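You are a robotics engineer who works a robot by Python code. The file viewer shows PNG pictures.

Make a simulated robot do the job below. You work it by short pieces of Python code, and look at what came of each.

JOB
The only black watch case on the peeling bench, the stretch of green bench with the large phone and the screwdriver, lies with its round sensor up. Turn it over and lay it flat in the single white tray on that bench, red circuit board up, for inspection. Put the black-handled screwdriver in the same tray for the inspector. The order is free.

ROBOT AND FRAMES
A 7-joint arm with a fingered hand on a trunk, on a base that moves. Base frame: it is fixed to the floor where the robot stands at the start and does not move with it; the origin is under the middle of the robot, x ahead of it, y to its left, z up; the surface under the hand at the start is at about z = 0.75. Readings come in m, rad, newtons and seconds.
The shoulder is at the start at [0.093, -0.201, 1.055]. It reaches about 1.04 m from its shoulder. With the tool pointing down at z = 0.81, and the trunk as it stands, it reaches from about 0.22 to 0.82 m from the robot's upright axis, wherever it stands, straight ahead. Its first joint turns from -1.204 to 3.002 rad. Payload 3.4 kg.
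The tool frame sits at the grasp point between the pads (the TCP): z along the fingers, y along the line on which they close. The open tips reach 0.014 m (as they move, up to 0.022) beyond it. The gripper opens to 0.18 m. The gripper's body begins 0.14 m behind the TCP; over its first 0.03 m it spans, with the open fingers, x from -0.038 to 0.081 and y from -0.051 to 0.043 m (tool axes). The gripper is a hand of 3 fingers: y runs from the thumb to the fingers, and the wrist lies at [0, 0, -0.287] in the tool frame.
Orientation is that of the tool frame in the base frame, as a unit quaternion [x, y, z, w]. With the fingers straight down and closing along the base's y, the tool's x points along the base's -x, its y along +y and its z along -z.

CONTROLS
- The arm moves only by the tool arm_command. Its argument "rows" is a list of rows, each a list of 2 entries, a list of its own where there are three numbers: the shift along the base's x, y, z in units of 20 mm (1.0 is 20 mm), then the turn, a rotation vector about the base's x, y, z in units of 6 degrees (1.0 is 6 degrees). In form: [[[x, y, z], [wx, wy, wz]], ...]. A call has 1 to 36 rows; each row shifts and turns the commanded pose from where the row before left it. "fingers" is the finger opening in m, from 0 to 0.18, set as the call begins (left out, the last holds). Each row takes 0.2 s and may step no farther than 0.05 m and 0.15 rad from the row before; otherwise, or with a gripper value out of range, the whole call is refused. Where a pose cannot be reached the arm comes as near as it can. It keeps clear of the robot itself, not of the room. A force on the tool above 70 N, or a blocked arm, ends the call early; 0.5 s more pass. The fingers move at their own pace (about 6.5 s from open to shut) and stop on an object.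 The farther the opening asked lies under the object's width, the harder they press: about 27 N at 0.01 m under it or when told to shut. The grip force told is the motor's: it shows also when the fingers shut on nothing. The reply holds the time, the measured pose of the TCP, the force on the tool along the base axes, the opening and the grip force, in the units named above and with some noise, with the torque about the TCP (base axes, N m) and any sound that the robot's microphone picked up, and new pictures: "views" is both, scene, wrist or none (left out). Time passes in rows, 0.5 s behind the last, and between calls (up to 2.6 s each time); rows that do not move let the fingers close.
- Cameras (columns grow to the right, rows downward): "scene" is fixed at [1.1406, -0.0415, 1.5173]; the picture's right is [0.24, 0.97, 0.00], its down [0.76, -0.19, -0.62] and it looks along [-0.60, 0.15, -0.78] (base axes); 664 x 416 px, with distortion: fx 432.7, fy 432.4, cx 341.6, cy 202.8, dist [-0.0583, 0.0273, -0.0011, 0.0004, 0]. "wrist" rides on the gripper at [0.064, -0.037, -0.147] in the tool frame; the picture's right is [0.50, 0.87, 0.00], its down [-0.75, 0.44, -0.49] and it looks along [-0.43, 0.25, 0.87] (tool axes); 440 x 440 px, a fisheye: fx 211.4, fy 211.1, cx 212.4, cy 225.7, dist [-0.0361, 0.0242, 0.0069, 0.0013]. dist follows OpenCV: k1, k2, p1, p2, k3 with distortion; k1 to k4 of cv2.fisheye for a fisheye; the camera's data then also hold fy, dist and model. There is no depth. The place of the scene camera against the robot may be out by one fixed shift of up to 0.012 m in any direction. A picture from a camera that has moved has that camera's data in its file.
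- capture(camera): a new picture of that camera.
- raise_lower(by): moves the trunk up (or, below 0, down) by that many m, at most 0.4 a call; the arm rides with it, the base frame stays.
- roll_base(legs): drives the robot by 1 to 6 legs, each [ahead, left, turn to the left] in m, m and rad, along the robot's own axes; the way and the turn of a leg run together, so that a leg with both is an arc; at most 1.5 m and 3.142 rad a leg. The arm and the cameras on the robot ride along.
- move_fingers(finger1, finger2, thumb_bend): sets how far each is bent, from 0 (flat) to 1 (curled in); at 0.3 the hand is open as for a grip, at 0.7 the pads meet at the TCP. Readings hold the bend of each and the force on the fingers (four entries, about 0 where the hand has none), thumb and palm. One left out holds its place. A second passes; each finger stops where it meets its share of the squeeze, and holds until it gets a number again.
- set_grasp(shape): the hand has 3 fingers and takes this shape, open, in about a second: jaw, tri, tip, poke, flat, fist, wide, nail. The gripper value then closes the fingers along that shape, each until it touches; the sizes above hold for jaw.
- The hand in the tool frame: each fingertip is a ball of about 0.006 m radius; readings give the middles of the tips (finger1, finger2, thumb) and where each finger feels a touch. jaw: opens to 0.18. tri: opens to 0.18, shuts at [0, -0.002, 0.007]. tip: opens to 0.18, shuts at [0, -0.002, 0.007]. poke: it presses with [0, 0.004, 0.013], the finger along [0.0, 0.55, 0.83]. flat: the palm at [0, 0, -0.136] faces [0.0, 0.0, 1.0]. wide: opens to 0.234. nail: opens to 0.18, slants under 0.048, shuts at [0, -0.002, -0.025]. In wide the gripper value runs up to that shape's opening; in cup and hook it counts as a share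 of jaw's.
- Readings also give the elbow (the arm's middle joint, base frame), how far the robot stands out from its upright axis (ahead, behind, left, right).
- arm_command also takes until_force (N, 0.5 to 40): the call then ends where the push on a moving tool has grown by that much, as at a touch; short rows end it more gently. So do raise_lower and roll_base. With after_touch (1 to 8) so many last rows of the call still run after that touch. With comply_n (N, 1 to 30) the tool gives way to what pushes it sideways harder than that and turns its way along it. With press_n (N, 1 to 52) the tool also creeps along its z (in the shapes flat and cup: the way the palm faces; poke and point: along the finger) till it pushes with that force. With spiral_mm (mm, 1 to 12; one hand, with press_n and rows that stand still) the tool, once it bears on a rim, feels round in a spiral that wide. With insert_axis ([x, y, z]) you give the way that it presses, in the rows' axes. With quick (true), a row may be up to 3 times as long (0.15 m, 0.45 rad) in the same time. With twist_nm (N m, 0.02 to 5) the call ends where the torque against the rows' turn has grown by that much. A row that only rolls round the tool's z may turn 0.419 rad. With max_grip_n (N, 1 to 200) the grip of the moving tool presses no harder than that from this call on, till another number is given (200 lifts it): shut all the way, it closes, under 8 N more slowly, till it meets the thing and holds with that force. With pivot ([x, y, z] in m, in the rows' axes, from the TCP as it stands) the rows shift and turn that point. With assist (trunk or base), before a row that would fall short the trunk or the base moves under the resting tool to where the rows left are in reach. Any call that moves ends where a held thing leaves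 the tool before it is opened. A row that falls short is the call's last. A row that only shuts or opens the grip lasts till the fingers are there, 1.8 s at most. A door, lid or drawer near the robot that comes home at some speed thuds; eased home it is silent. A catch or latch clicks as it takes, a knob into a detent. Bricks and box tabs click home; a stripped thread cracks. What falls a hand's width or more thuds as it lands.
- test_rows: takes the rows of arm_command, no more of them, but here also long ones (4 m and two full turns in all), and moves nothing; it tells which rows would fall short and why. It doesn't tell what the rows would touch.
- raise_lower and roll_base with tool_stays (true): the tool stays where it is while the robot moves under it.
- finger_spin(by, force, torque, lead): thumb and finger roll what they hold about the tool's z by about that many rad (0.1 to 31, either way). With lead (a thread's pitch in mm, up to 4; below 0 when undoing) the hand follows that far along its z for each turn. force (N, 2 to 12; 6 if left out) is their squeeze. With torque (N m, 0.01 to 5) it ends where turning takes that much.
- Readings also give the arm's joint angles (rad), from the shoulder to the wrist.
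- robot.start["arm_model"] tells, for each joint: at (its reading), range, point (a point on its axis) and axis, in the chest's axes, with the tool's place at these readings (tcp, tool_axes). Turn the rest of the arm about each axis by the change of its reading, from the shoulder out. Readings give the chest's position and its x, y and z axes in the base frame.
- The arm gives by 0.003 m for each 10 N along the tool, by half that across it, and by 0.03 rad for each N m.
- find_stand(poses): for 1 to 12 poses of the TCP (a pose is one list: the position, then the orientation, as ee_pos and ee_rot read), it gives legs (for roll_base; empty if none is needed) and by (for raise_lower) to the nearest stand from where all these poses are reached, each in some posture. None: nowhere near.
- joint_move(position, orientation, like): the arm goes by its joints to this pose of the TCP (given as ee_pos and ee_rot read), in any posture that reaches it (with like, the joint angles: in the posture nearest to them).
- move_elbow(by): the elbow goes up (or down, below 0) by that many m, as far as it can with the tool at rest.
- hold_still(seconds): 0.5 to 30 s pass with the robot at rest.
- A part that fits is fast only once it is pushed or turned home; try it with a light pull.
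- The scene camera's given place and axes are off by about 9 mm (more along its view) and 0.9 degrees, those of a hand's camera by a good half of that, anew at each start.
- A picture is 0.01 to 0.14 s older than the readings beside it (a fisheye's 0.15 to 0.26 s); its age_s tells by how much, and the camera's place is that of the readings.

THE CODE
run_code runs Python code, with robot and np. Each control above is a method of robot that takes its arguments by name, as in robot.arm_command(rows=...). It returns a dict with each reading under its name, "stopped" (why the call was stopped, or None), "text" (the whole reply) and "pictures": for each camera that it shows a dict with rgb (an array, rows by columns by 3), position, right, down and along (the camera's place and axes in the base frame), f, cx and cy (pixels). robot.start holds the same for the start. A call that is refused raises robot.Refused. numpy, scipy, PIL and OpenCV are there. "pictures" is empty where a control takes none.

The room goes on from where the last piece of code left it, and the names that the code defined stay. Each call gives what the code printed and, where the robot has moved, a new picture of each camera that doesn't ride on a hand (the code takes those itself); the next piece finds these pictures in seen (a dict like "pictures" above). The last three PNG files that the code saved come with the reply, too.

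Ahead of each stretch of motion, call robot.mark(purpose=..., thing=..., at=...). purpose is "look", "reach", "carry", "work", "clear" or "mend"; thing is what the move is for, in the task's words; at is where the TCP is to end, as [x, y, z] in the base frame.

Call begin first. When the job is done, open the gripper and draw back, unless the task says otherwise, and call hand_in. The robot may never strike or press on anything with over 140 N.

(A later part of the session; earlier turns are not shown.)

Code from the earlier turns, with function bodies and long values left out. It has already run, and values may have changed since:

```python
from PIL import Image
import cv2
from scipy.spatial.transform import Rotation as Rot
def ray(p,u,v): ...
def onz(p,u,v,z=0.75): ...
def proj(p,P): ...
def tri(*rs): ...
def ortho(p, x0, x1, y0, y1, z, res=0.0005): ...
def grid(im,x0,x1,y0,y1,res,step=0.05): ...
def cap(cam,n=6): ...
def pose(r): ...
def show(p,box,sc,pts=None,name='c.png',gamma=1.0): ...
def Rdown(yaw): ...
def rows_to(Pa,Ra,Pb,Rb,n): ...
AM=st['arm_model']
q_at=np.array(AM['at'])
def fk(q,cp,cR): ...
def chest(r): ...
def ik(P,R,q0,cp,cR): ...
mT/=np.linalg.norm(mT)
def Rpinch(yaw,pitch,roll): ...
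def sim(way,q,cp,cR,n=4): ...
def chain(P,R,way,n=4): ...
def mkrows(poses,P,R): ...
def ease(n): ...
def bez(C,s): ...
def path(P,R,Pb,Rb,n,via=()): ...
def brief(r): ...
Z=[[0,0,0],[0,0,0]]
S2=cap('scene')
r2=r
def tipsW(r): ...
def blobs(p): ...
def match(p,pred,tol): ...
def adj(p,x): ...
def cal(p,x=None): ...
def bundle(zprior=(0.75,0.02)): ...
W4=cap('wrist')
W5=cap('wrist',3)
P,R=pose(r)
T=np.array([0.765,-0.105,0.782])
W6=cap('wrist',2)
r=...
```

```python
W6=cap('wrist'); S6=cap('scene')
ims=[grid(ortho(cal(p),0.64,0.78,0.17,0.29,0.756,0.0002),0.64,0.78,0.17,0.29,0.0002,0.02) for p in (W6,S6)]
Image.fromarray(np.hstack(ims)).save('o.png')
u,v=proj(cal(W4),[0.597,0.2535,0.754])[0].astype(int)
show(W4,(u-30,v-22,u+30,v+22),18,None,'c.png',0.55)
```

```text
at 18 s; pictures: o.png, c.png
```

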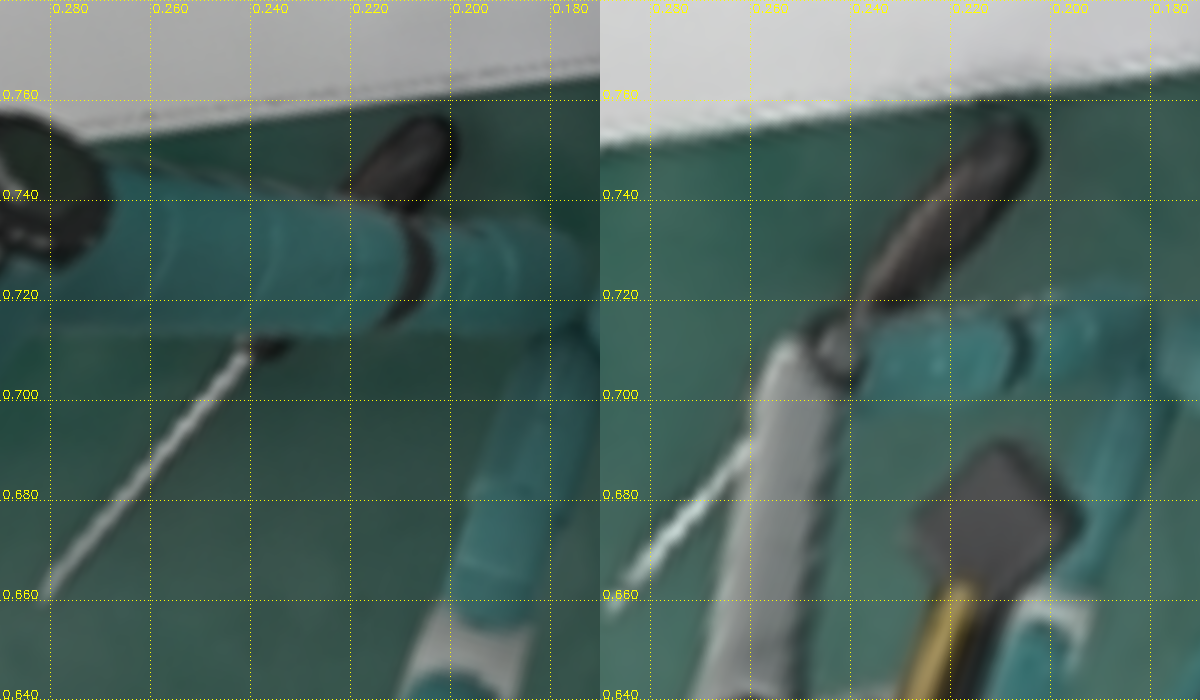

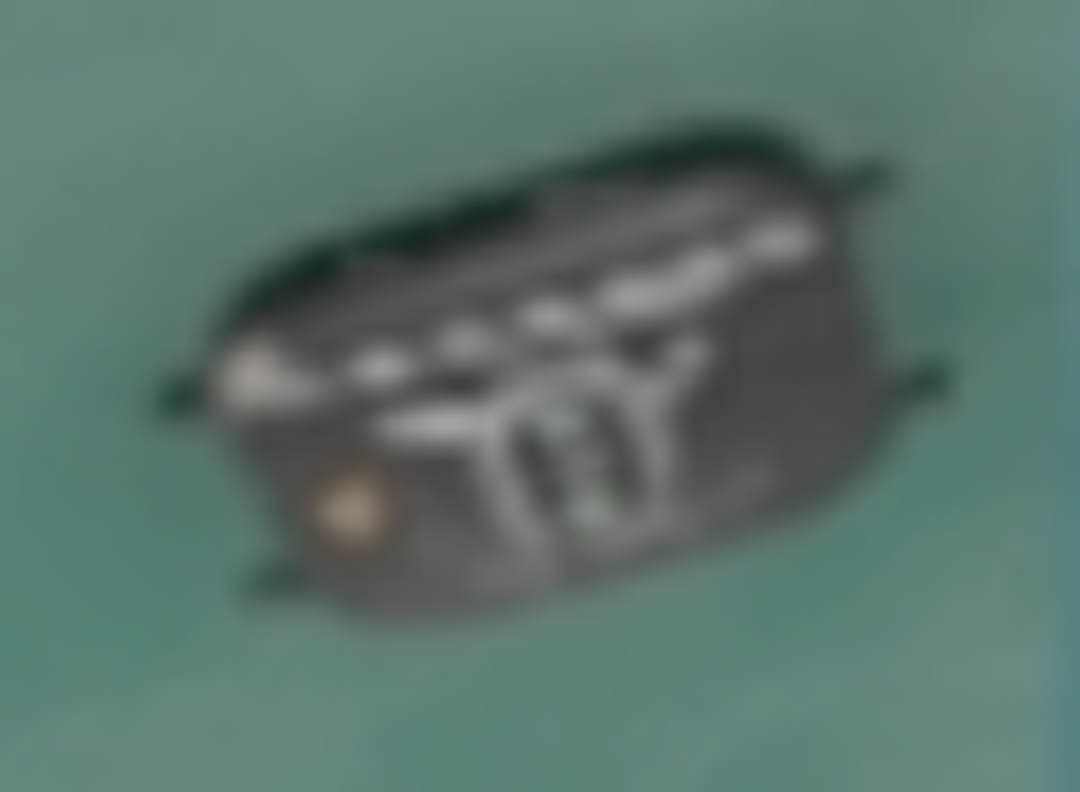

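```python
robot.mark(purpose='mend',thing='black-handled screwdriver',at=[0.733,0.217,0.755])
r=robot.set_grasp(shape='nail'); brief(r)
P,R=pose(r)
r=robot.arm_command(rows=mkrows(path(P,R,[0.733,0.217,0.79],Rdown(139.5),18),P,R),fingers=0.036,max_grip_n=9); brief(r)
W7=cap('wrist'); r7=r; print(tipsW(r))
show(cal(W7),(100,110,330,290),5,tipsW(r),'w.png',0.8)
Image.fromarray(grid(ortho(cal(W7),0.64,0.78,0.17,0.29,0.756,0.0002),0.64,0.78,0.17,0.29,0.0002,0.02)).save('o.png')
```

```text
time: 18.6
ee_pos: [0.7355, 0.1655, 0.8128]
ee_rot: [0.913, -0.408, -0.001, 0.0]
wrist_force: [-0.2, -0.3, 0.3]
ft_torque: [0.03, 0.0, 0.02]
width: 0.1789
finger_force: 0.0
shape: nail
bend: [0.31, 0.31, 0.3]
finger forces: [0.0, 0.1, 0.1, 0.0, 0.1, 0.0]
fingertips: [[0.0814, 0.0471, 0.0084], [-0.082, 0.0471, 0.0072], [0.0, -0.0959, 0.0071]]
joint angles: [1.874, 0.492, -1.536, 1.173, -1.553, 1.648, 0.429]
elbow: [0.6199, -0.1703, 1.0782]
time: 22.6
ee_pos: [0.7325, 0.2174, 0.7905]
ee_rot: [0.938, -0.347, -0.001, 0.0]
wrist_force: [-0.2, -0.6, -0.8]
ft_torque: [-0.03, 0.05, -0.01]
width: 0.0356
finger_force: 0.0
shape: nail
bend: [0.67, 0.67, 0.48]
finger forces: [0.0, 0.0, 0.0, 0.1, 0.1, 0.1]
fingertips: [[0.0209, 0.0122, -0.0241], [-0.0216, 0.0122, -0.0244], [-0.0002, -0.0247, -0.0244]]
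joint angles: [1.845, 0.36, -1.543, 1.031, -1.573, 1.614, 0.288]
elbow: [0.6112, -0.1189, 1.0667]
joints allow a turn about the tool's z of: [2.618, -3.142]
[[0.7405 0.1945 0.8146]
 [0.7082 0.2222 0.8149]
 [0.7485 0.2363 0.8149]]
at 23 s; pictures: scene, w.png, o.png
```

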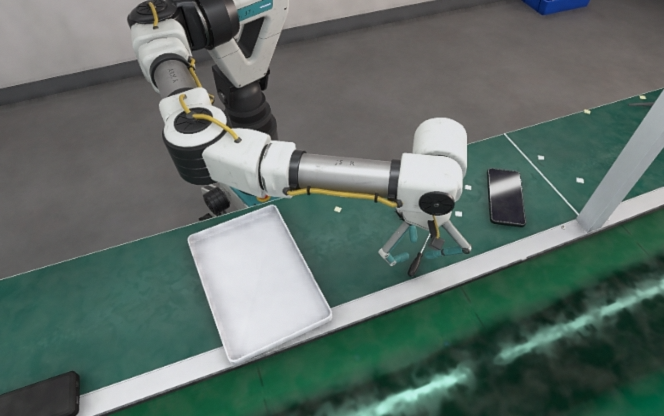

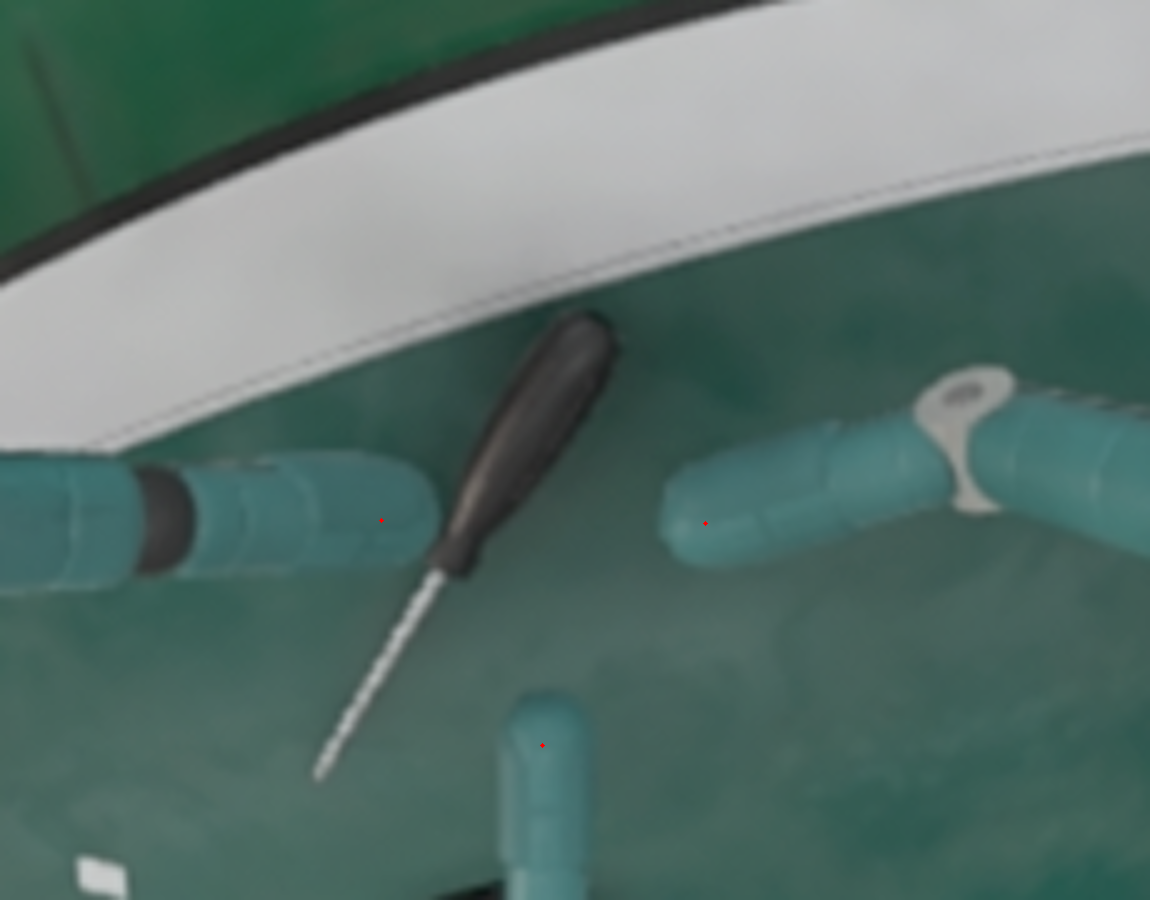

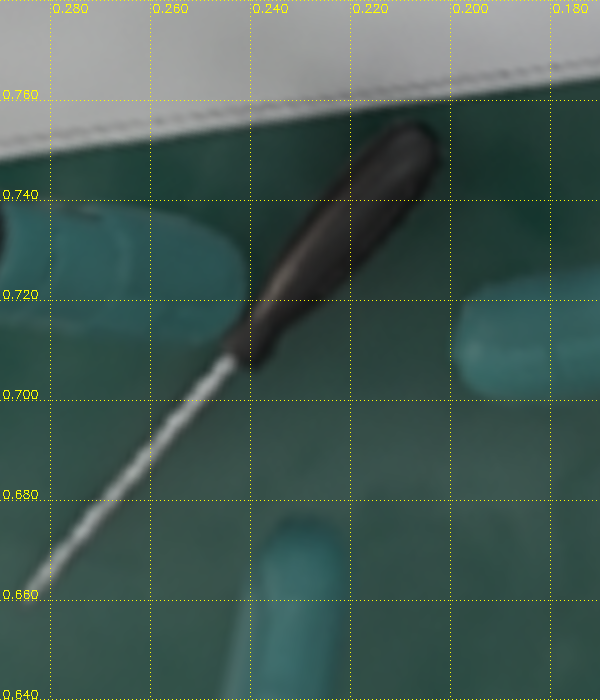

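```python
P,R=pose(r)
G=np.array([0.7333,0.2183,0.736])
robot.mark(purpose='mend',thing='black-handled screwdriver',at=[0.733,0.218,0.731])
rows=mkrows(path(P,R,G,Rdown(139.3),8),P,R)+[[[0,0,-0.06],[0,0,0]]]*9
r=robot.arm_command(rows=rows,until_force=2.5); brief(r)
W8=cap('wrist',3); r8=r; print(tipsW(r))
show(cal(W8),(130,140,290,300),6,tipsW(r),'w.png',0.8)
```

```text
time: 26.5
ee_pos: [0.7345, 0.2193, 0.7326]
ee_rot: [0.938, -0.348, 0.002, -0.001]
wrist_force: [-0.3, -0.7, 1.5]
ft_torque: [0.05, -0.03, 0.01]
width: 0.0357
finger_force: 0.0
shape: nail
bend: [0.67, 0.67, 0.48]
finger forces: [0.0, 0.0, 0.0, 0.1, 1.4, 0.0]
fingertips: [[0.0209, 0.0122, -0.0241], [-0.0202, 0.0118, -0.0238], [-0.0001, -0.0241, -0.0244]]
touch: [-, -, [-0.0005, -0.0236, -0.0176]]
joint angles: [1.772, 0.354, -1.567, 1.026, -1.613, 1.534, 0.288]
elbow: [0.6113, -0.1196, 1.0402]
joints allow a turn about the tool's z of: [2.618, -3.142]
stopped in row 13: the force on the tool changed by as much as was asked; the commanded pose now lies on the row's line, as far along as the tool got
[[0.7423 0.1964 0.7567]
 [0.7114 0.2235 0.7563]
 [0.75   0.2376 0.7571]]
at 26 s; pictures: scene, w.png
```

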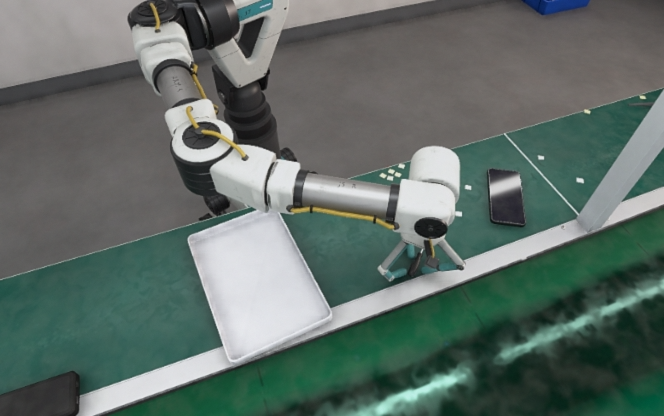

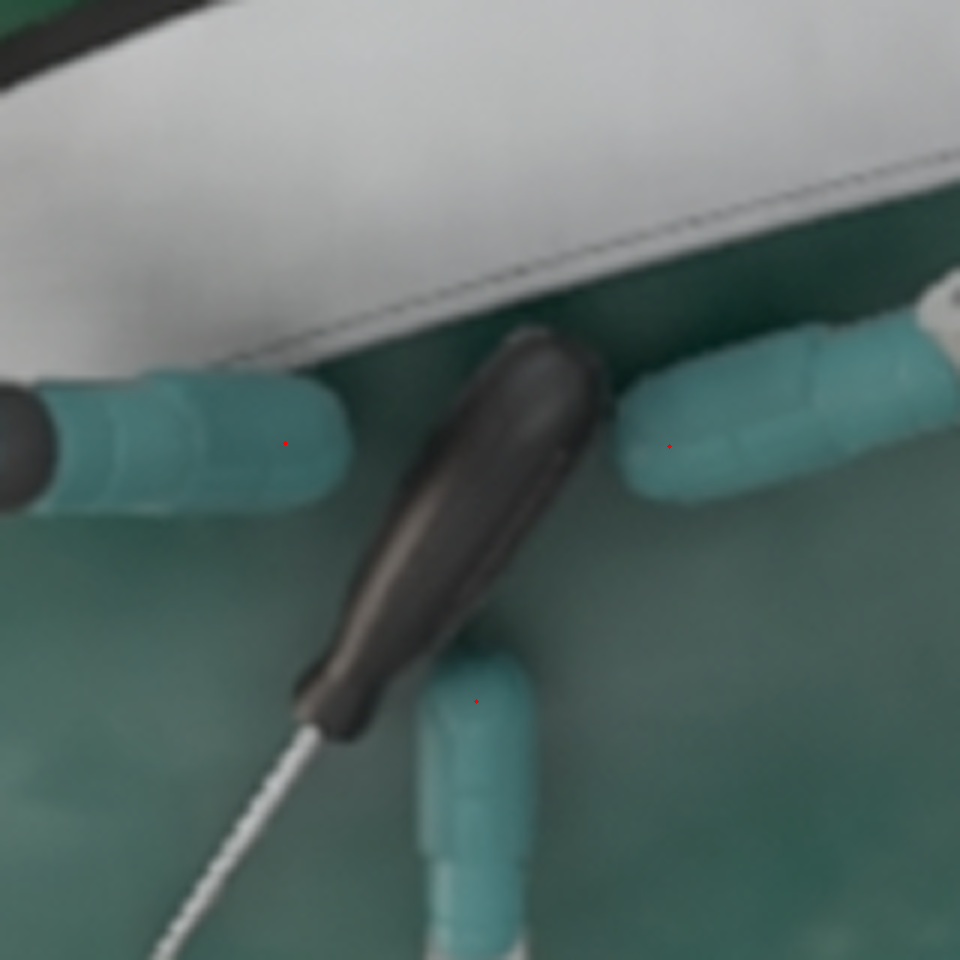

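```python
r=robot.arm_command(rows=[Z]*9,fingers=0.0,max_grip_n=6,press_n=3); brief(r)
W9=cap('wrist',3); r9=r; print(tipsW(r))
show(cal(W9),(130,140,290,300),6,tipsW(r),'w.png',0.8)
```

```text
time: 29.0
ee_pos: [0.7333, 0.2189, 0.7311]
ee_rot: [0.938, -0.348, 0.003, 0.0]
wrist_force: [-0.3, 0.8, 2.6]
mean force: [0.06, 0.2, 2.06]
ft_torque: [0.02, -0.01, 0.01]
width: 0.0179
finger_force: 6.2
shape: nail
bend: [0.73, 0.73, 0.48]
finger forces: [3.5, 3.5, 0.0, 0.1, 9.4, 0.1]
fingertips: [[0.0102, 0.0073, -0.0261], [-0.0099, 0.0067, -0.0264], [-0.0002, -0.0155, -0.026]]
touch: [[0.0103, 0.0015, -0.0265], [-0.01, 0.0016, -0.0274], [-0.0007, -0.0126, -0.0222]]
joint angles: [1.77, 0.354, -1.567, 1.026, -1.613, 1.532, 0.288]
elbow: [0.6129, -0.1184, 1.0378]
joints allow a turn about the tool's z of: [2.618, -3.142]
[[0.7361 0.2068 0.7572]
 [0.7213 0.2203 0.7574]
 [0.7431 0.2308 0.7571]]
at 29 s; pictures: scene, w.png
```

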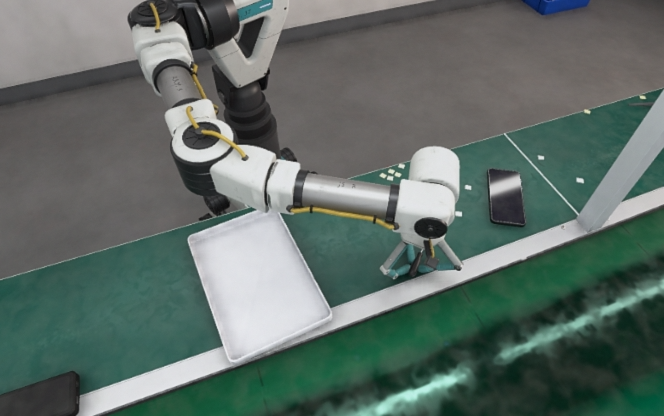

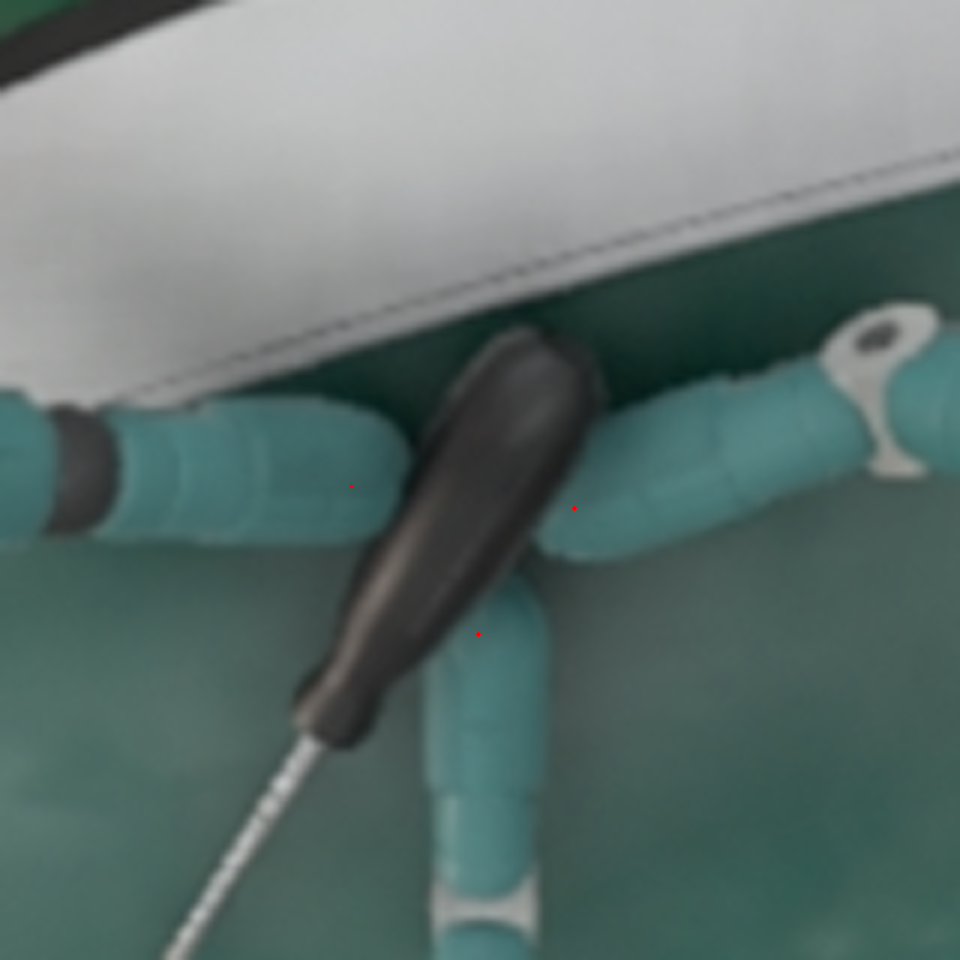

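```python
robot.mark(purpose='carry',thing='black-handled screwdriver',at=[0.765,-0.105,0.735])
r=robot.arm_command(rows=[[[0,0,d],[0,0,0]] for d in (0.25,0.4,0.4,0.3)]); brief(r)
W10=cap('wrist',2); r10=r
show(cal(W10),(130,140,290,300),6,tipsW(r),'w.png',0.8)
```

```text
time: 30.4
ee_pos: [0.7345, 0.2187, 0.7569]
ee_rot: [0.938, -0.348, 0.003, 0.0]
wrist_force: [0.4, -0.5, -0.3]
ft_torque: [0.0, 0.03, 0.0]
width: 0.0179
finger_force: 6.0
shape: nail
bend: [0.73, 0.73, 0.48]
finger forces: [3.4, 3.5, 0.0, 0.0, 6.6, 0.1]
fingertips: [[0.0102, 0.0073, -0.0261], [-0.0099, 0.0067, -0.0264], [0.0006, -0.016, -0.0247]]
touch: [[0.0098, 0.0022, -0.0275], [-0.0091, 0.0021, -0.0268], [0.0003, -0.0117, -0.0254]]
joint angles: [1.803, 0.36, -1.555, 1.033, -1.599, 1.569, 0.29]
elbow: [0.6128, -0.1206, 1.0522]
joints allow a turn about the tool's z of: [2.618, -3.142]
at 30 s; pictures: scene, w.png
```

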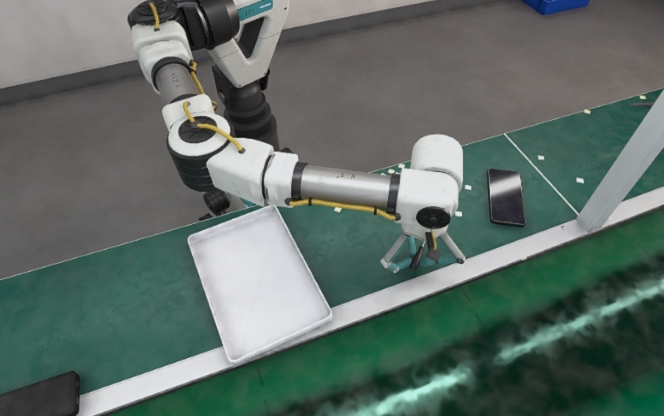

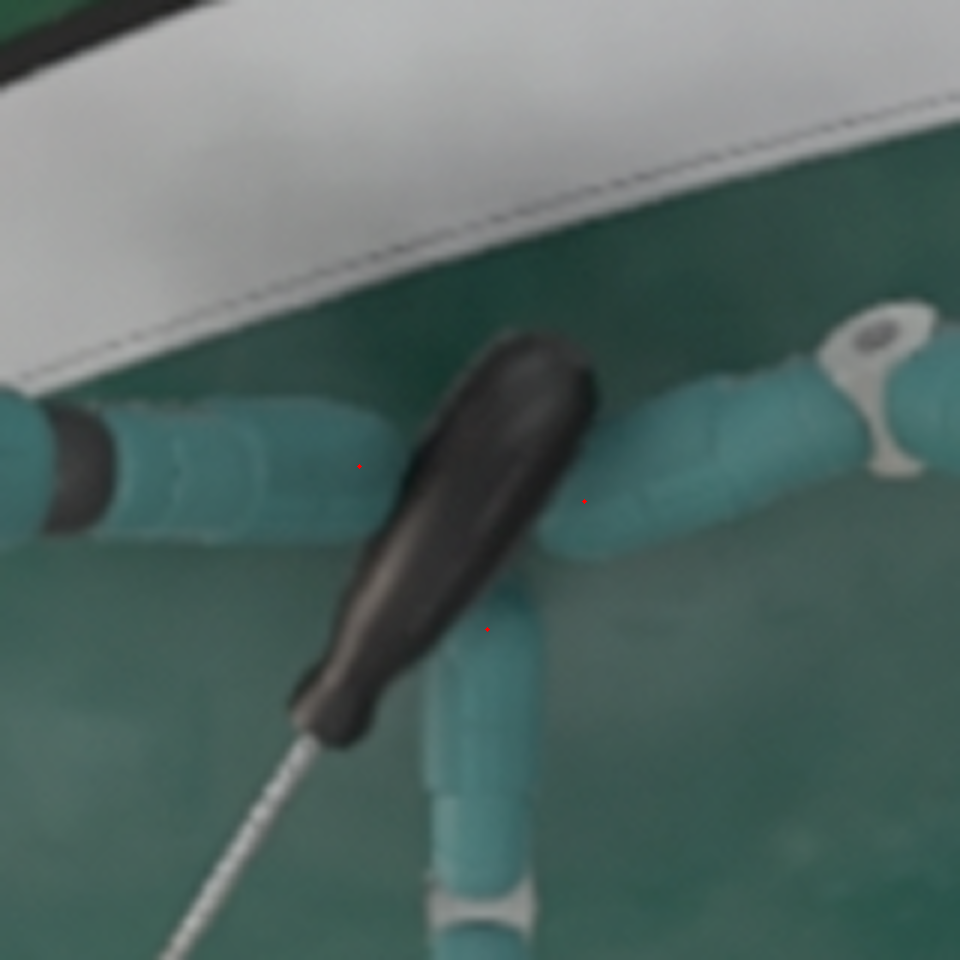

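```python
P,R=pose(r)
T=np.array([0.757,-0.105,0.748])
r=robot.arm_command(rows=mkrows(path(P,R,T,Rdown(112),19,via=[[0.738,0.17,0.785],[0.752,-0.03,0.80],[0.757,-0.105,0.795]]),P,R)); brief(r)
W11=cap('wrist',2); r11=r
show(cal(W11),(0,0,440,440),2,tipsW(r),'w.png')
if r['stopped'] is None and r['width']>0.01:
    r=robot.arm_command(rows=[[[0,0,-0.15],[0,0,0]]]*2+[[[0,0,-0.07],[0,0,0]]]*10,until_force=1.8); brief(r)
    W12=cap('wrist',2); show(cal(W12),(110,140,290,330),5,tipsW(r),'w2.png'); print(tipsW(r))
```

```text
time: 34.6
ee_pos: [0.7554, -0.1056, 0.75]
ee_rot: [0.831, -0.556, -0.003, 0.0]
wrist_force: [0.2, -0.7, 0.2]
ft_torque: [-0.01, -0.02, -0.01]
width: 0.0185
finger_force: 5.7
shape: nail
bend: [0.72, 0.73, 0.48]
finger forces: [3.2, 3.7, 0.1, 0.0, 6.7, 0.0]
fingertips: [[0.011, 0.0065, -0.0265], [-0.0099, 0.0067, -0.0264], [0.0001, -0.0162, -0.026]]
touch: [[0.0108, 0.0014, -0.0272], [-0.0099, 0.0024, -0.0264], [-0.0008, -0.0118, -0.0254]]
joint angles: [1.768, 1.131, -1.539, 1.566, -1.593, 1.555, 0.522]
elbow: [0.5608, -0.4032, 1.0453]
joints allow a turn about the tool's z of: [2.443, -3.491]
time: 36.9
ee_pos: [0.7549, -0.1065, 0.7367]
ee_rot: [0.831, -0.556, -0.002, -0.001]
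wrist_force: [0.2, 0.4, 0.7]
ft_torque: [0.04, 0.03, -0.03]
width: 0.019
finger_force: 5.8
shape: nail
bend: [0.72, 0.73, 0.48]
finger forces: [3.6, 3.8, 0.1, 0.0, 7.7, 0.1]
fingertips: [[0.011, 0.0065, -0.0265], [-0.0099, 0.0067, -0.0264], [0.0001, -0.0162, -0.026]]
touch: [[0.0117, 0.0025, -0.0259], [-0.0105, 0.0018, -0.0268], [-0.0005, -0.0121, -0.0251]]
joint angles: [1.745, 1.129, -1.541, 1.562, -1.602, 1.532, 0.52]
elbow: [0.5625, -0.402, 1.0433]
joints allow a turn about the tool's z of: [2.443, -3.491]
stopped in row 9: the force on the tool changed by as much as was asked; the commanded pose now lies on the row's line, as far along as the tool got
[[ 0.7531 -0.1193  0.7632]
 [ 0.745  -0.1     0.7631]
 [ 0.77   -0.1005  0.7627]]
at 37 s; pictures: scene, w.png, w2.png
```

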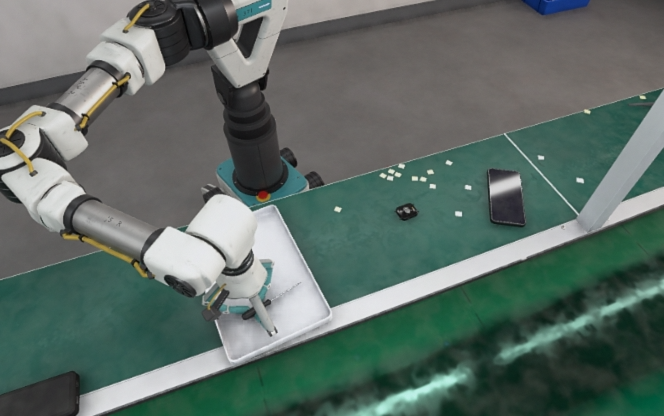

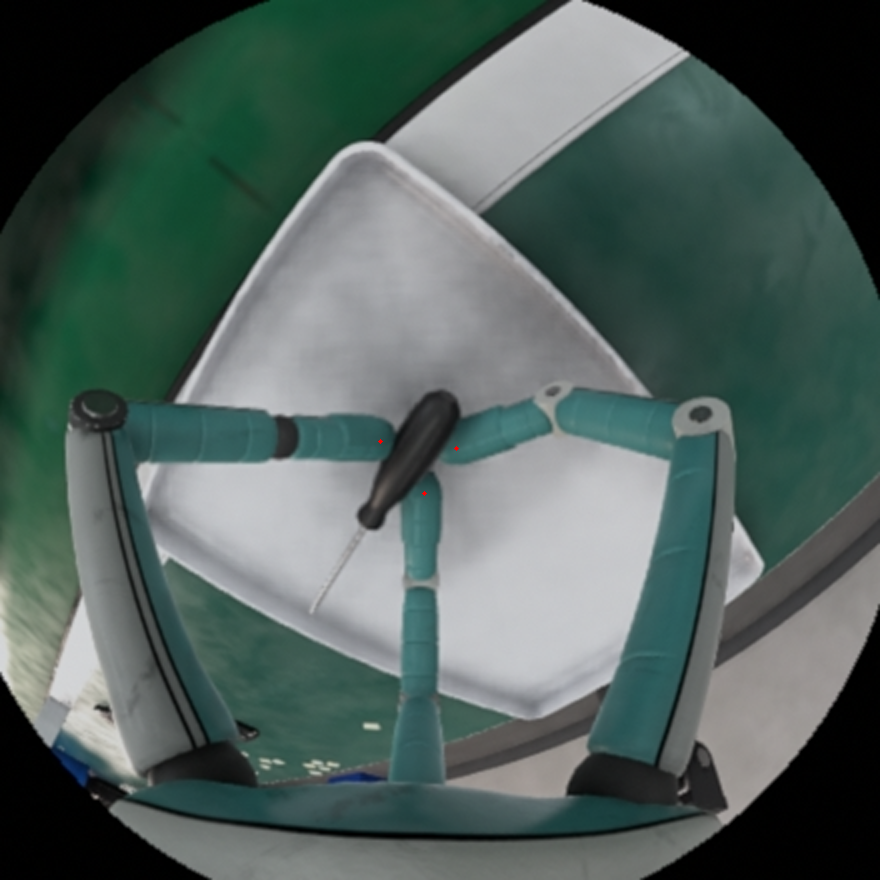

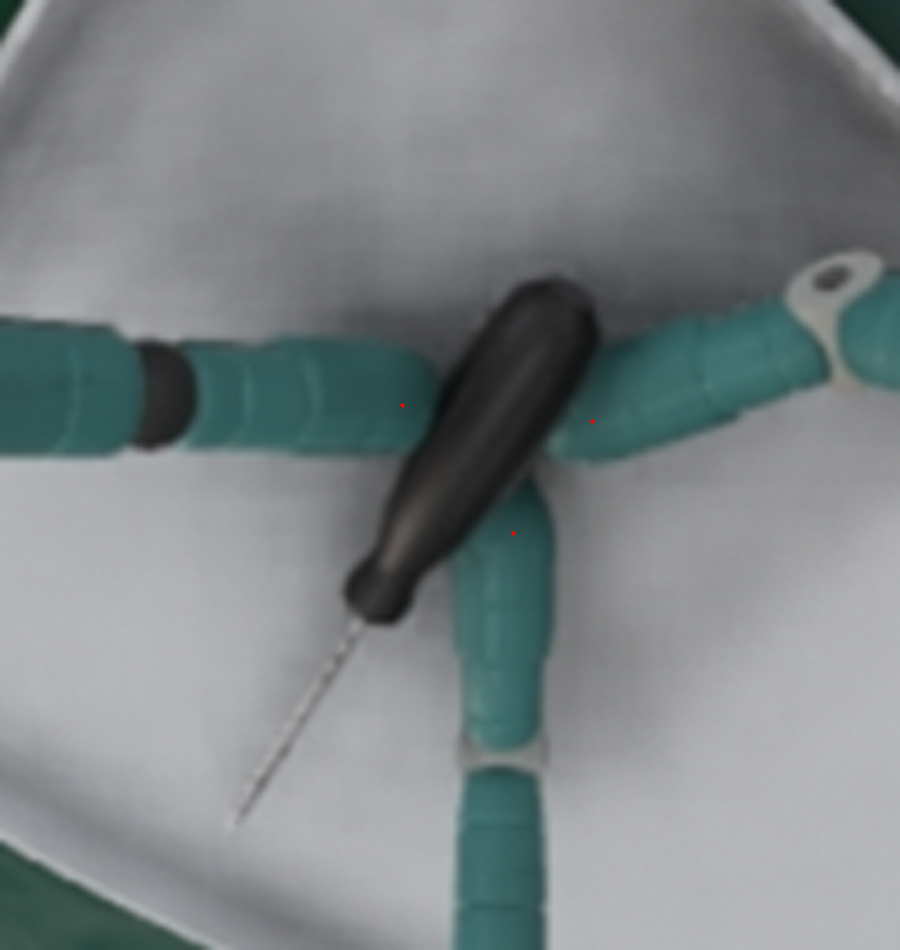

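```python
robot.mark(purpose='clear',thing='black-handled screwdriver',at=[0.735,-0.07,0.83])
P,R=pose(r)
rows=[[[0,0,0.03],[0,0,0]]]*4
rows+=mkrows(path(P+[0,0,0.0024],R,[0.735,-0.07,0.83],Rot.from_euler('x',7,degrees=True)*Rdown(115),8,via=[P+[0,0,0.06]]),P+[0,0,0.0024],R)
r=robot.arm_command(rows=rows,fingers=0.04); brief(r)
W13=cap('wrist',3); r13=r
show(cal(W13),(0,0,440,440),2,tipsW(r),'w.png')
```

```text
time: 40.7
ee_pos: [0.7343, -0.0701, 0.8297]
ee_rot: [0.84, -0.539, -0.03, -0.052]
wrist_force: [0.0, 0.2, 0.1]
ft_torque: [0.01, 0.02, 0.02]
width: 0.0398
finger_force: 0.1
shape: nail
bend: [0.66, 0.66, 0.48]
finger forces: [0.1, 0.1, 0.0, 0.0, 0.1, 0.0]
fingertips: [[0.0221, 0.0129, -0.025], [-0.0229, 0.0131, -0.025], [-0.0001, -0.0277, -0.0254]]
joint angles: [1.831, 1.145, -1.433, 1.635, -1.499, 1.616, 0.546]
elbow: [0.5559, -0.4097, 1.0624]
joints allow a turn about the tool's z of: [2.443, -3.491]
at 41 s; pictures: scene, w.png
```

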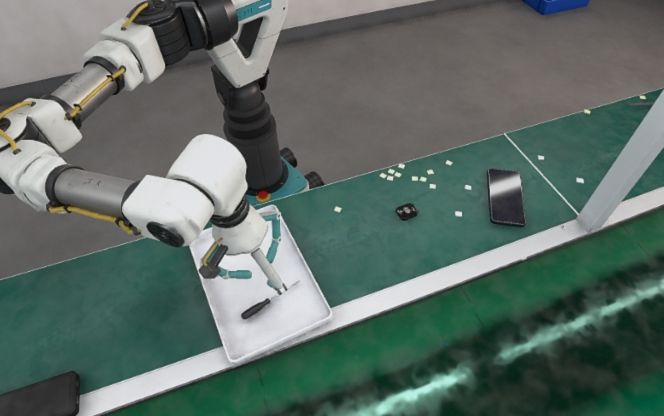

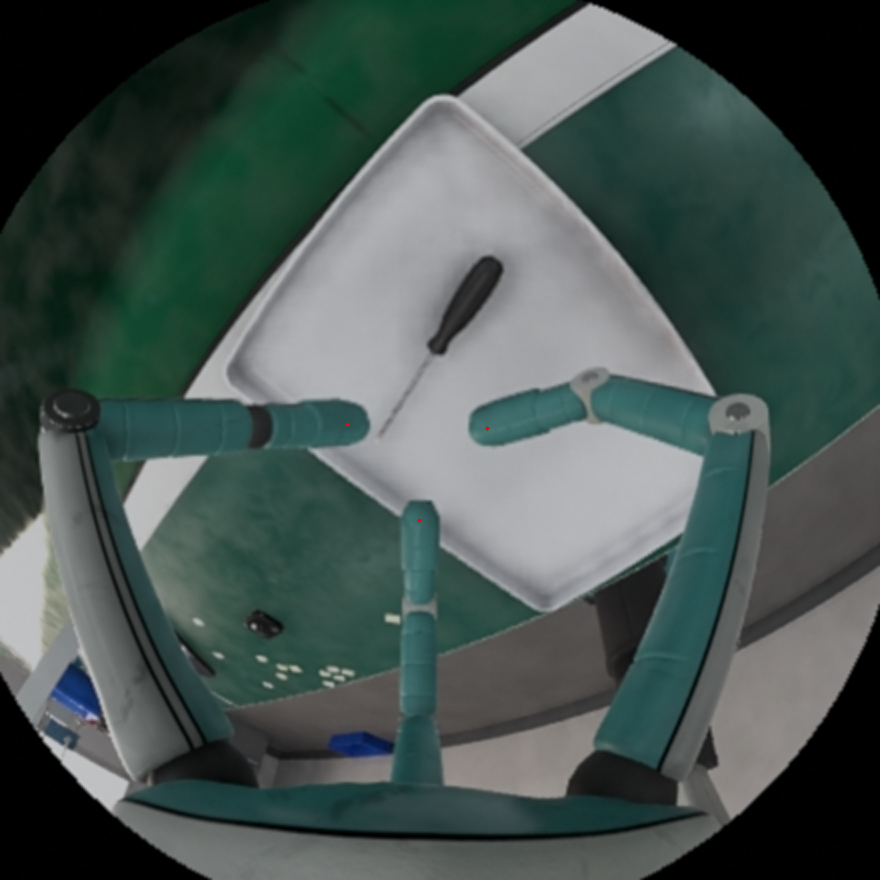

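```python
robot.mark(purpose='reach',thing='black watch case',at=[0.598,0.25,0.75])
r=robot.move_fingers(finger1=1.0,finger2=0.575,thumb_bend=0.575); brief(r)
W14=cap('wrist',3); S14=cap('scene',4); r14=r
show(cal(W14),(0,0,440,440),2,tipsW(r),'w.png')
show(cal(S14),(170,190,330,340),6,tipsW(r),'s.png')
```

```text
time: 42.0
ee_pos: [0.7343, -0.0701, 0.8296]
ee_rot: [0.84, -0.539, -0.03, -0.052]
wrist_force: [-0.3, 0.5, 0.4]
mean force: [0.13, -0.15, 0.02]
ft_torque: [-0.03, -0.02, 0.02]
width: 0.0141
finger_force: 0.0
shape: fingers
bend: [0.74, 0.69, 0.48]
finger forces: [0.0, 0.0, 0.0, 0.0, 0.1, 0.0]
fingertips: [[0.0077, 0.0047, -0.0307], [-0.016, 0.0091, -0.0194], [-0.0004, -0.0199, -0.0182]]
joint angles: [1.831, 1.145, -1.433, 1.635, -1.497, 1.614, 0.546]
elbow: [0.5559, -0.4097, 1.0624]
at 42 s; pictures: scene, w.png, s.png
```

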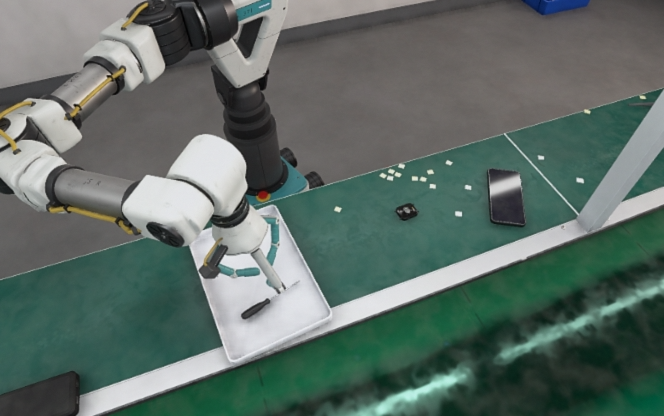

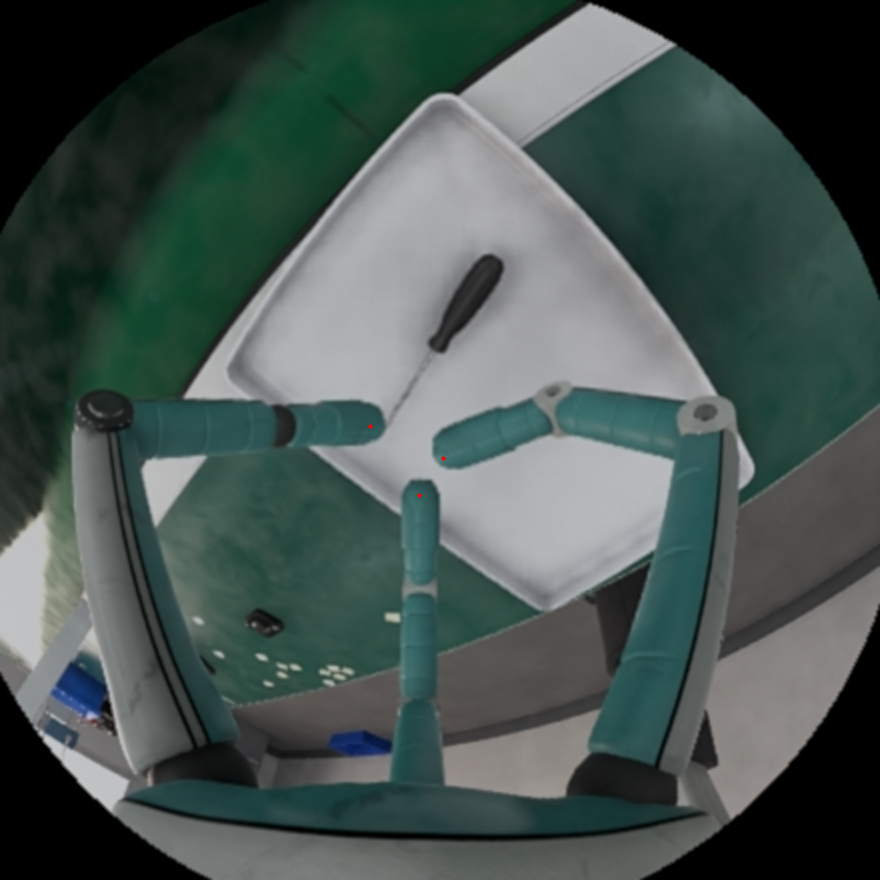

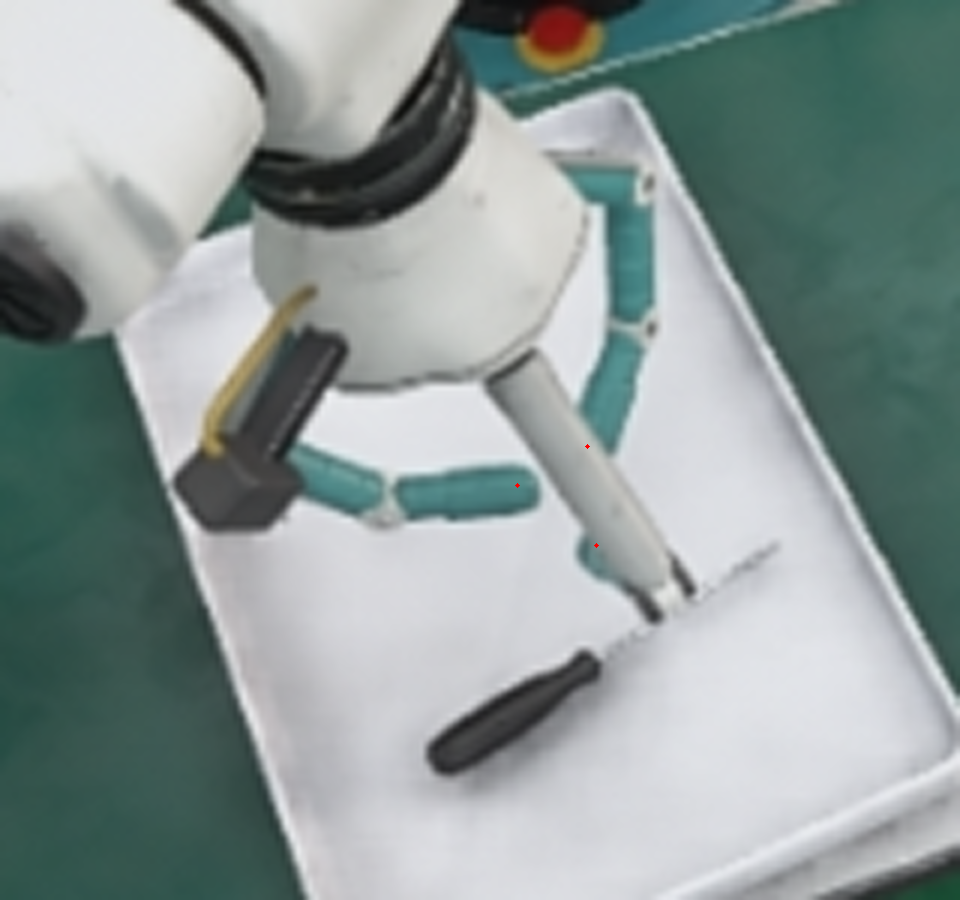

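```python
def fkfull(q,cp,cR):
    R=np.eye(3); t=np.zeros(3); pts=[]; ax=[]
    for i in range(7):
        p=np.array(AM['point'][i]); a=np.array(AM['axis'][i]); a=a/np.linalg.norm(a)
        pts.append(R@p+t); ax.append(R@a)
        Ri=Rot.from_rotvec(a*(q[i]-q_at[i])).as_matrix()
        t=t+R@(p-Ri@p); R=R@Ri
    return cp+np.array(pts)@cR.T,np.array(ax)@cR.T
def spheres(q,cp,cR):
    p,a=fkfull(q,cp,cR); h=p[5]-0.066*a[5]
    return [(p[3],0.09),(p[4],0.06),((p[4]+h)/2,0.045),(h,0.065),(p[5],0.06),(p[5]-0.07*a[6],0.055),(p[6],0.05)]
def drawS(S,rr):
    im=cv2.resize(S['rgb'],None,fx=1.8,fy=1.8,interpolation=cv2.INTER_CUBIC); s=cal(S)
    for c,rad in spheres(np.array(rr['joint angles']),*chest(rr)):
        u,v=proj(s,c)[0]; d=(c-s['position'])@s['along']; cv2.circle(im,(int(u*1.8),int(v*1.8)),int(rad/d*432*1.8),(255,0,0),1)
    return im[:520]
Image.fromarray(np.vstack([drawS(S2,r2),drawS(S14,r14)])).save('s.png')
cp,cR=chest(r); q=np.array(r['joint angles'])
def mid2tcp(M,R,rad=0.026,zt=0.0075): return np.array(M)-R.apply(mT*rad/2+[0,0,zt])
for a in (28,33,38):
    Rk=Rpinch(102,a,0); qq=sim([('pick',mid2tcp([0.597,0.2535,0.757],Rk),Rk)],q,cp,cR,6)
    print(a,[round(c[2]-rad,3) for c,rad in spheres(qq,cp,cR)],spheres(qq,cp,cR)[3][0])
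for py,b,M in ((102,22,[0.63,-0.07,0.763]),(75,22,[0.65,-0.07,0.763]),(55,20,[0.66,-0.06,0.763]),(40,20,[0.67,-0.06,0.763])):
    Rk=Rpinch(py,b,180); q2=sim([('mid',[0.63,0.1,0.84],Rpinch((102+py)/2,28,90)),('place',mid2tcp(M,Rk),Rk)],qq,cp,cR,6)
    print(py,b,[round(c[2]-rad,3) for c,rad in spheres(q2,cp,cR)],spheres(q2,cp,cR)[3][0])
```

```text
pick     [ 1.15  0.9  -1.25  1.71 -1.1   0.6  -0.03] err 0.001 elbow [ 0.55 -0.35  0.9 ] wrist [ 0.65 -0.01  0.88]
28 [np.float64(0.81), np.float64(0.809), np.float64(0.806), np.float64(0.768), np.float64(0.824), np.float64(0.862), np.float64(0.808)] [ 0.6888 -0.027   0.8327]
pick     [ 1.25  0.89 -1.3   1.72 -1.21  0.64  0.13] err 0.001 elbow [ 0.57 -0.34  0.92] wrist [0.65 0.   0.91]
33 [np.float64(0.83), np.float64(0.833), np.float64(0.833), np.float64(0.798), np.float64(0.847), np.float64(0.89), np.float64(0.827)] [ 0.6952 -0.0145  0.8628]
pick     [ 1.34  0.88 -1.34  1.72 -1.31  0.71  0.27] err 0.000 elbow [ 0.58 -0.33  0.94] wrist [0.65 0.02 0.93]
38 [np.float64(0.846), np.float64(0.855), np.float64(0.859), np.float64(0.827), np.float64(0.868), np.float64(0.916), np.float64(0.844)] [0.6991 0.0007 0.8919]
mid      [ 1.31  1.29 -1.34  1.87 -0.73  0.73  1.31] err 0.000 elbow [ 0.51 -0.46  0.99] wrist [ 0.68 -0.15  0.97]
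place    [ 1.12  1.6  -1.51  1.82 -0.2   0.92  2.12] err 0.000 elbow [ 0.43 -0.53  1.04] wrist [ 0.69 -0.33  0.89]
102 22 [np.float64(0.952), np.float64(0.912), np.float64(0.857), np.float64(0.767), np.float64(0.825), np.float64(0.857), np.float64(0.815)] [ 0.6594 -0.3603  0.8317]
mid      [ 1.34  1.38 -1.4   2.04 -0.91  0.45  1.6 ] err 0.001 elbow [ 0.49 -0.48  1.01] wrist [ 0.62 -0.15  0.97]
place    [ 1.16  1.78 -1.69  2.27  0.5   0.32  1.57] err 0.002 elbow [ 0.37 -0.56  1.08] wrist [ 0.58 -0.33  0.89]
75 22 [np.float64(0.992), np.float64(0.942), np.float64(0.883), np.float64(0.79), np.float64(0.825), np.float64(0.857), np.float64(0.815)] [ 0.5221 -0.3263  0.8549]
mid      [ 1.45  1.4  -1.48  2.13 -1.34  0.32  2.14] err 0.003 elbow [ 0.49 -0.49  1.02] wrist [ 0.58 -0.15  0.97]
place    [-0.78  1.13  0.35  2.32 -0.44 -0.08  2.39] err 0.021 elbow [ 0.29 -0.57  0.95] wrist [ 0.5  -0.28  0.88]
55 20 [np.float64(0.859), np.float64(0.833), np.float64(0.809), np.float64(0.75), np.float64(0.816), np.float64(0.845), np.float64(0.807)] [ 0.4791 -0.2928  0.8154]
mid      [ 1.39  1.4  -1.32  2.22 -1.88  0.4   2.78] err 0.006 elbow [ 0.49 -0.49  1.02] wrist [ 0.55 -0.14  0.97]
place    [ 1.95  1.71 -2.57  2.4  -0.81 -0.64  3.  ] err 0.070 elbow [ 0.38 -0.55  1.02] wrist [ 0.46 -0.23  0.88]
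40 20 [np.float64(0.934), np.float64(0.888), np.float64(0.843), np.float64(0.763), np.float64(0.824), np.float64(0.855), np.float64(0.815)] [ 0.4612 -0.267   0.8276]
at 42 s; pictures: s.png
```

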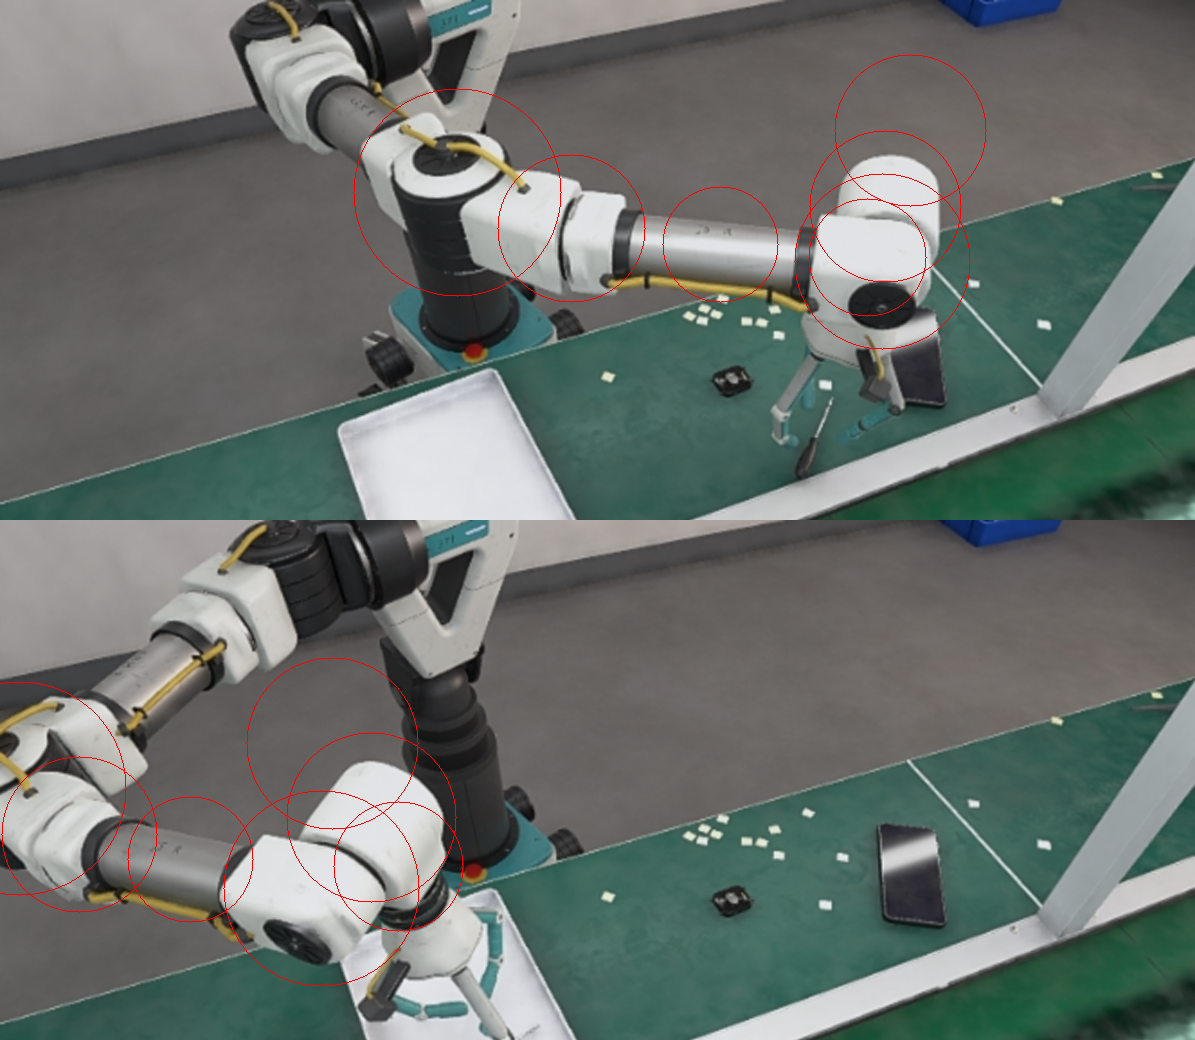

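```python
P,R=pose(r)
Rk=Rpinch(102,32,0); Pk=mid2tcp([0.602,0.230,0.815],Rk)
rows=mkrows(path(P,R,Pk,Rk,20,via=[[0.66,0.06,0.87]]),P,R)
print(robot.test_rows(rows=rows)['text'])
robot.mark(purpose='reach',thing='black watch case',at=[float(x) for x in mid2tcp([0.597,0.2535,0.757],Rk)])
r=robot.arm_command(rows=rows); brief(r); print(tipsW(r))
W15=cap('wrist',6); S15=cap('scene',4); r15=r
show(cal(W15),(0,0,440,440),2,tipsW(r),'w.png')
show(cal(S15),(270,140,450,290),6,tipsW(r),'s.png')
print([round(c[2]-rad,3) for c,rad in spheres(np.array(r['joint angles']),*chest(r))])
```

```text
every row is in reach
fingertips at the last pose, as now bent (base frame): [[0.613, 0.187, 0.816], [0.593, 0.204, 0.826], [0.625, 0.212, 0.826]]
time: 46.7
ee_pos: [0.6058, 0.2169, 0.8087]
ee_rot: [0.799, -0.355, -0.287, -0.39]
wrist_force: [-0.1, -0.6, 0.7]
ft_torque: [-0.01, 0.0, -0.01]
width: 0.06
finger_force: 0.1
shape: fingers
bend: [0.96, 0.6, 0.57]
finger forces: [0.0, 0.0, 0.0, 0.0, 0.0, 0.1]
fingertips: [[-0.0308, -0.0181, -0.0621], [-0.0249, 0.0147, 0.0043], [0.0004, -0.03, 0.004]]
joint angles: [1.353, 0.983, -1.311, 1.805, -1.14, 0.682, 0.171]
elbow: [0.5681, -0.3643, 0.9558]
joints allow a turn about the tool's z of: [4.189, -3.142]
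[[0.6135 0.1841 0.8719]
 [0.5789 0.2225 0.8186]
 [0.6291 0.2334 0.8189]]
[np.float64(0.864), np.float64(0.878), np.float64(0.884), np.float64(0.856), np.float64(0.904), np.float64(0.946), np.float64(0.885)]
at 47 s; pictures: scene, w.png, s.png
```

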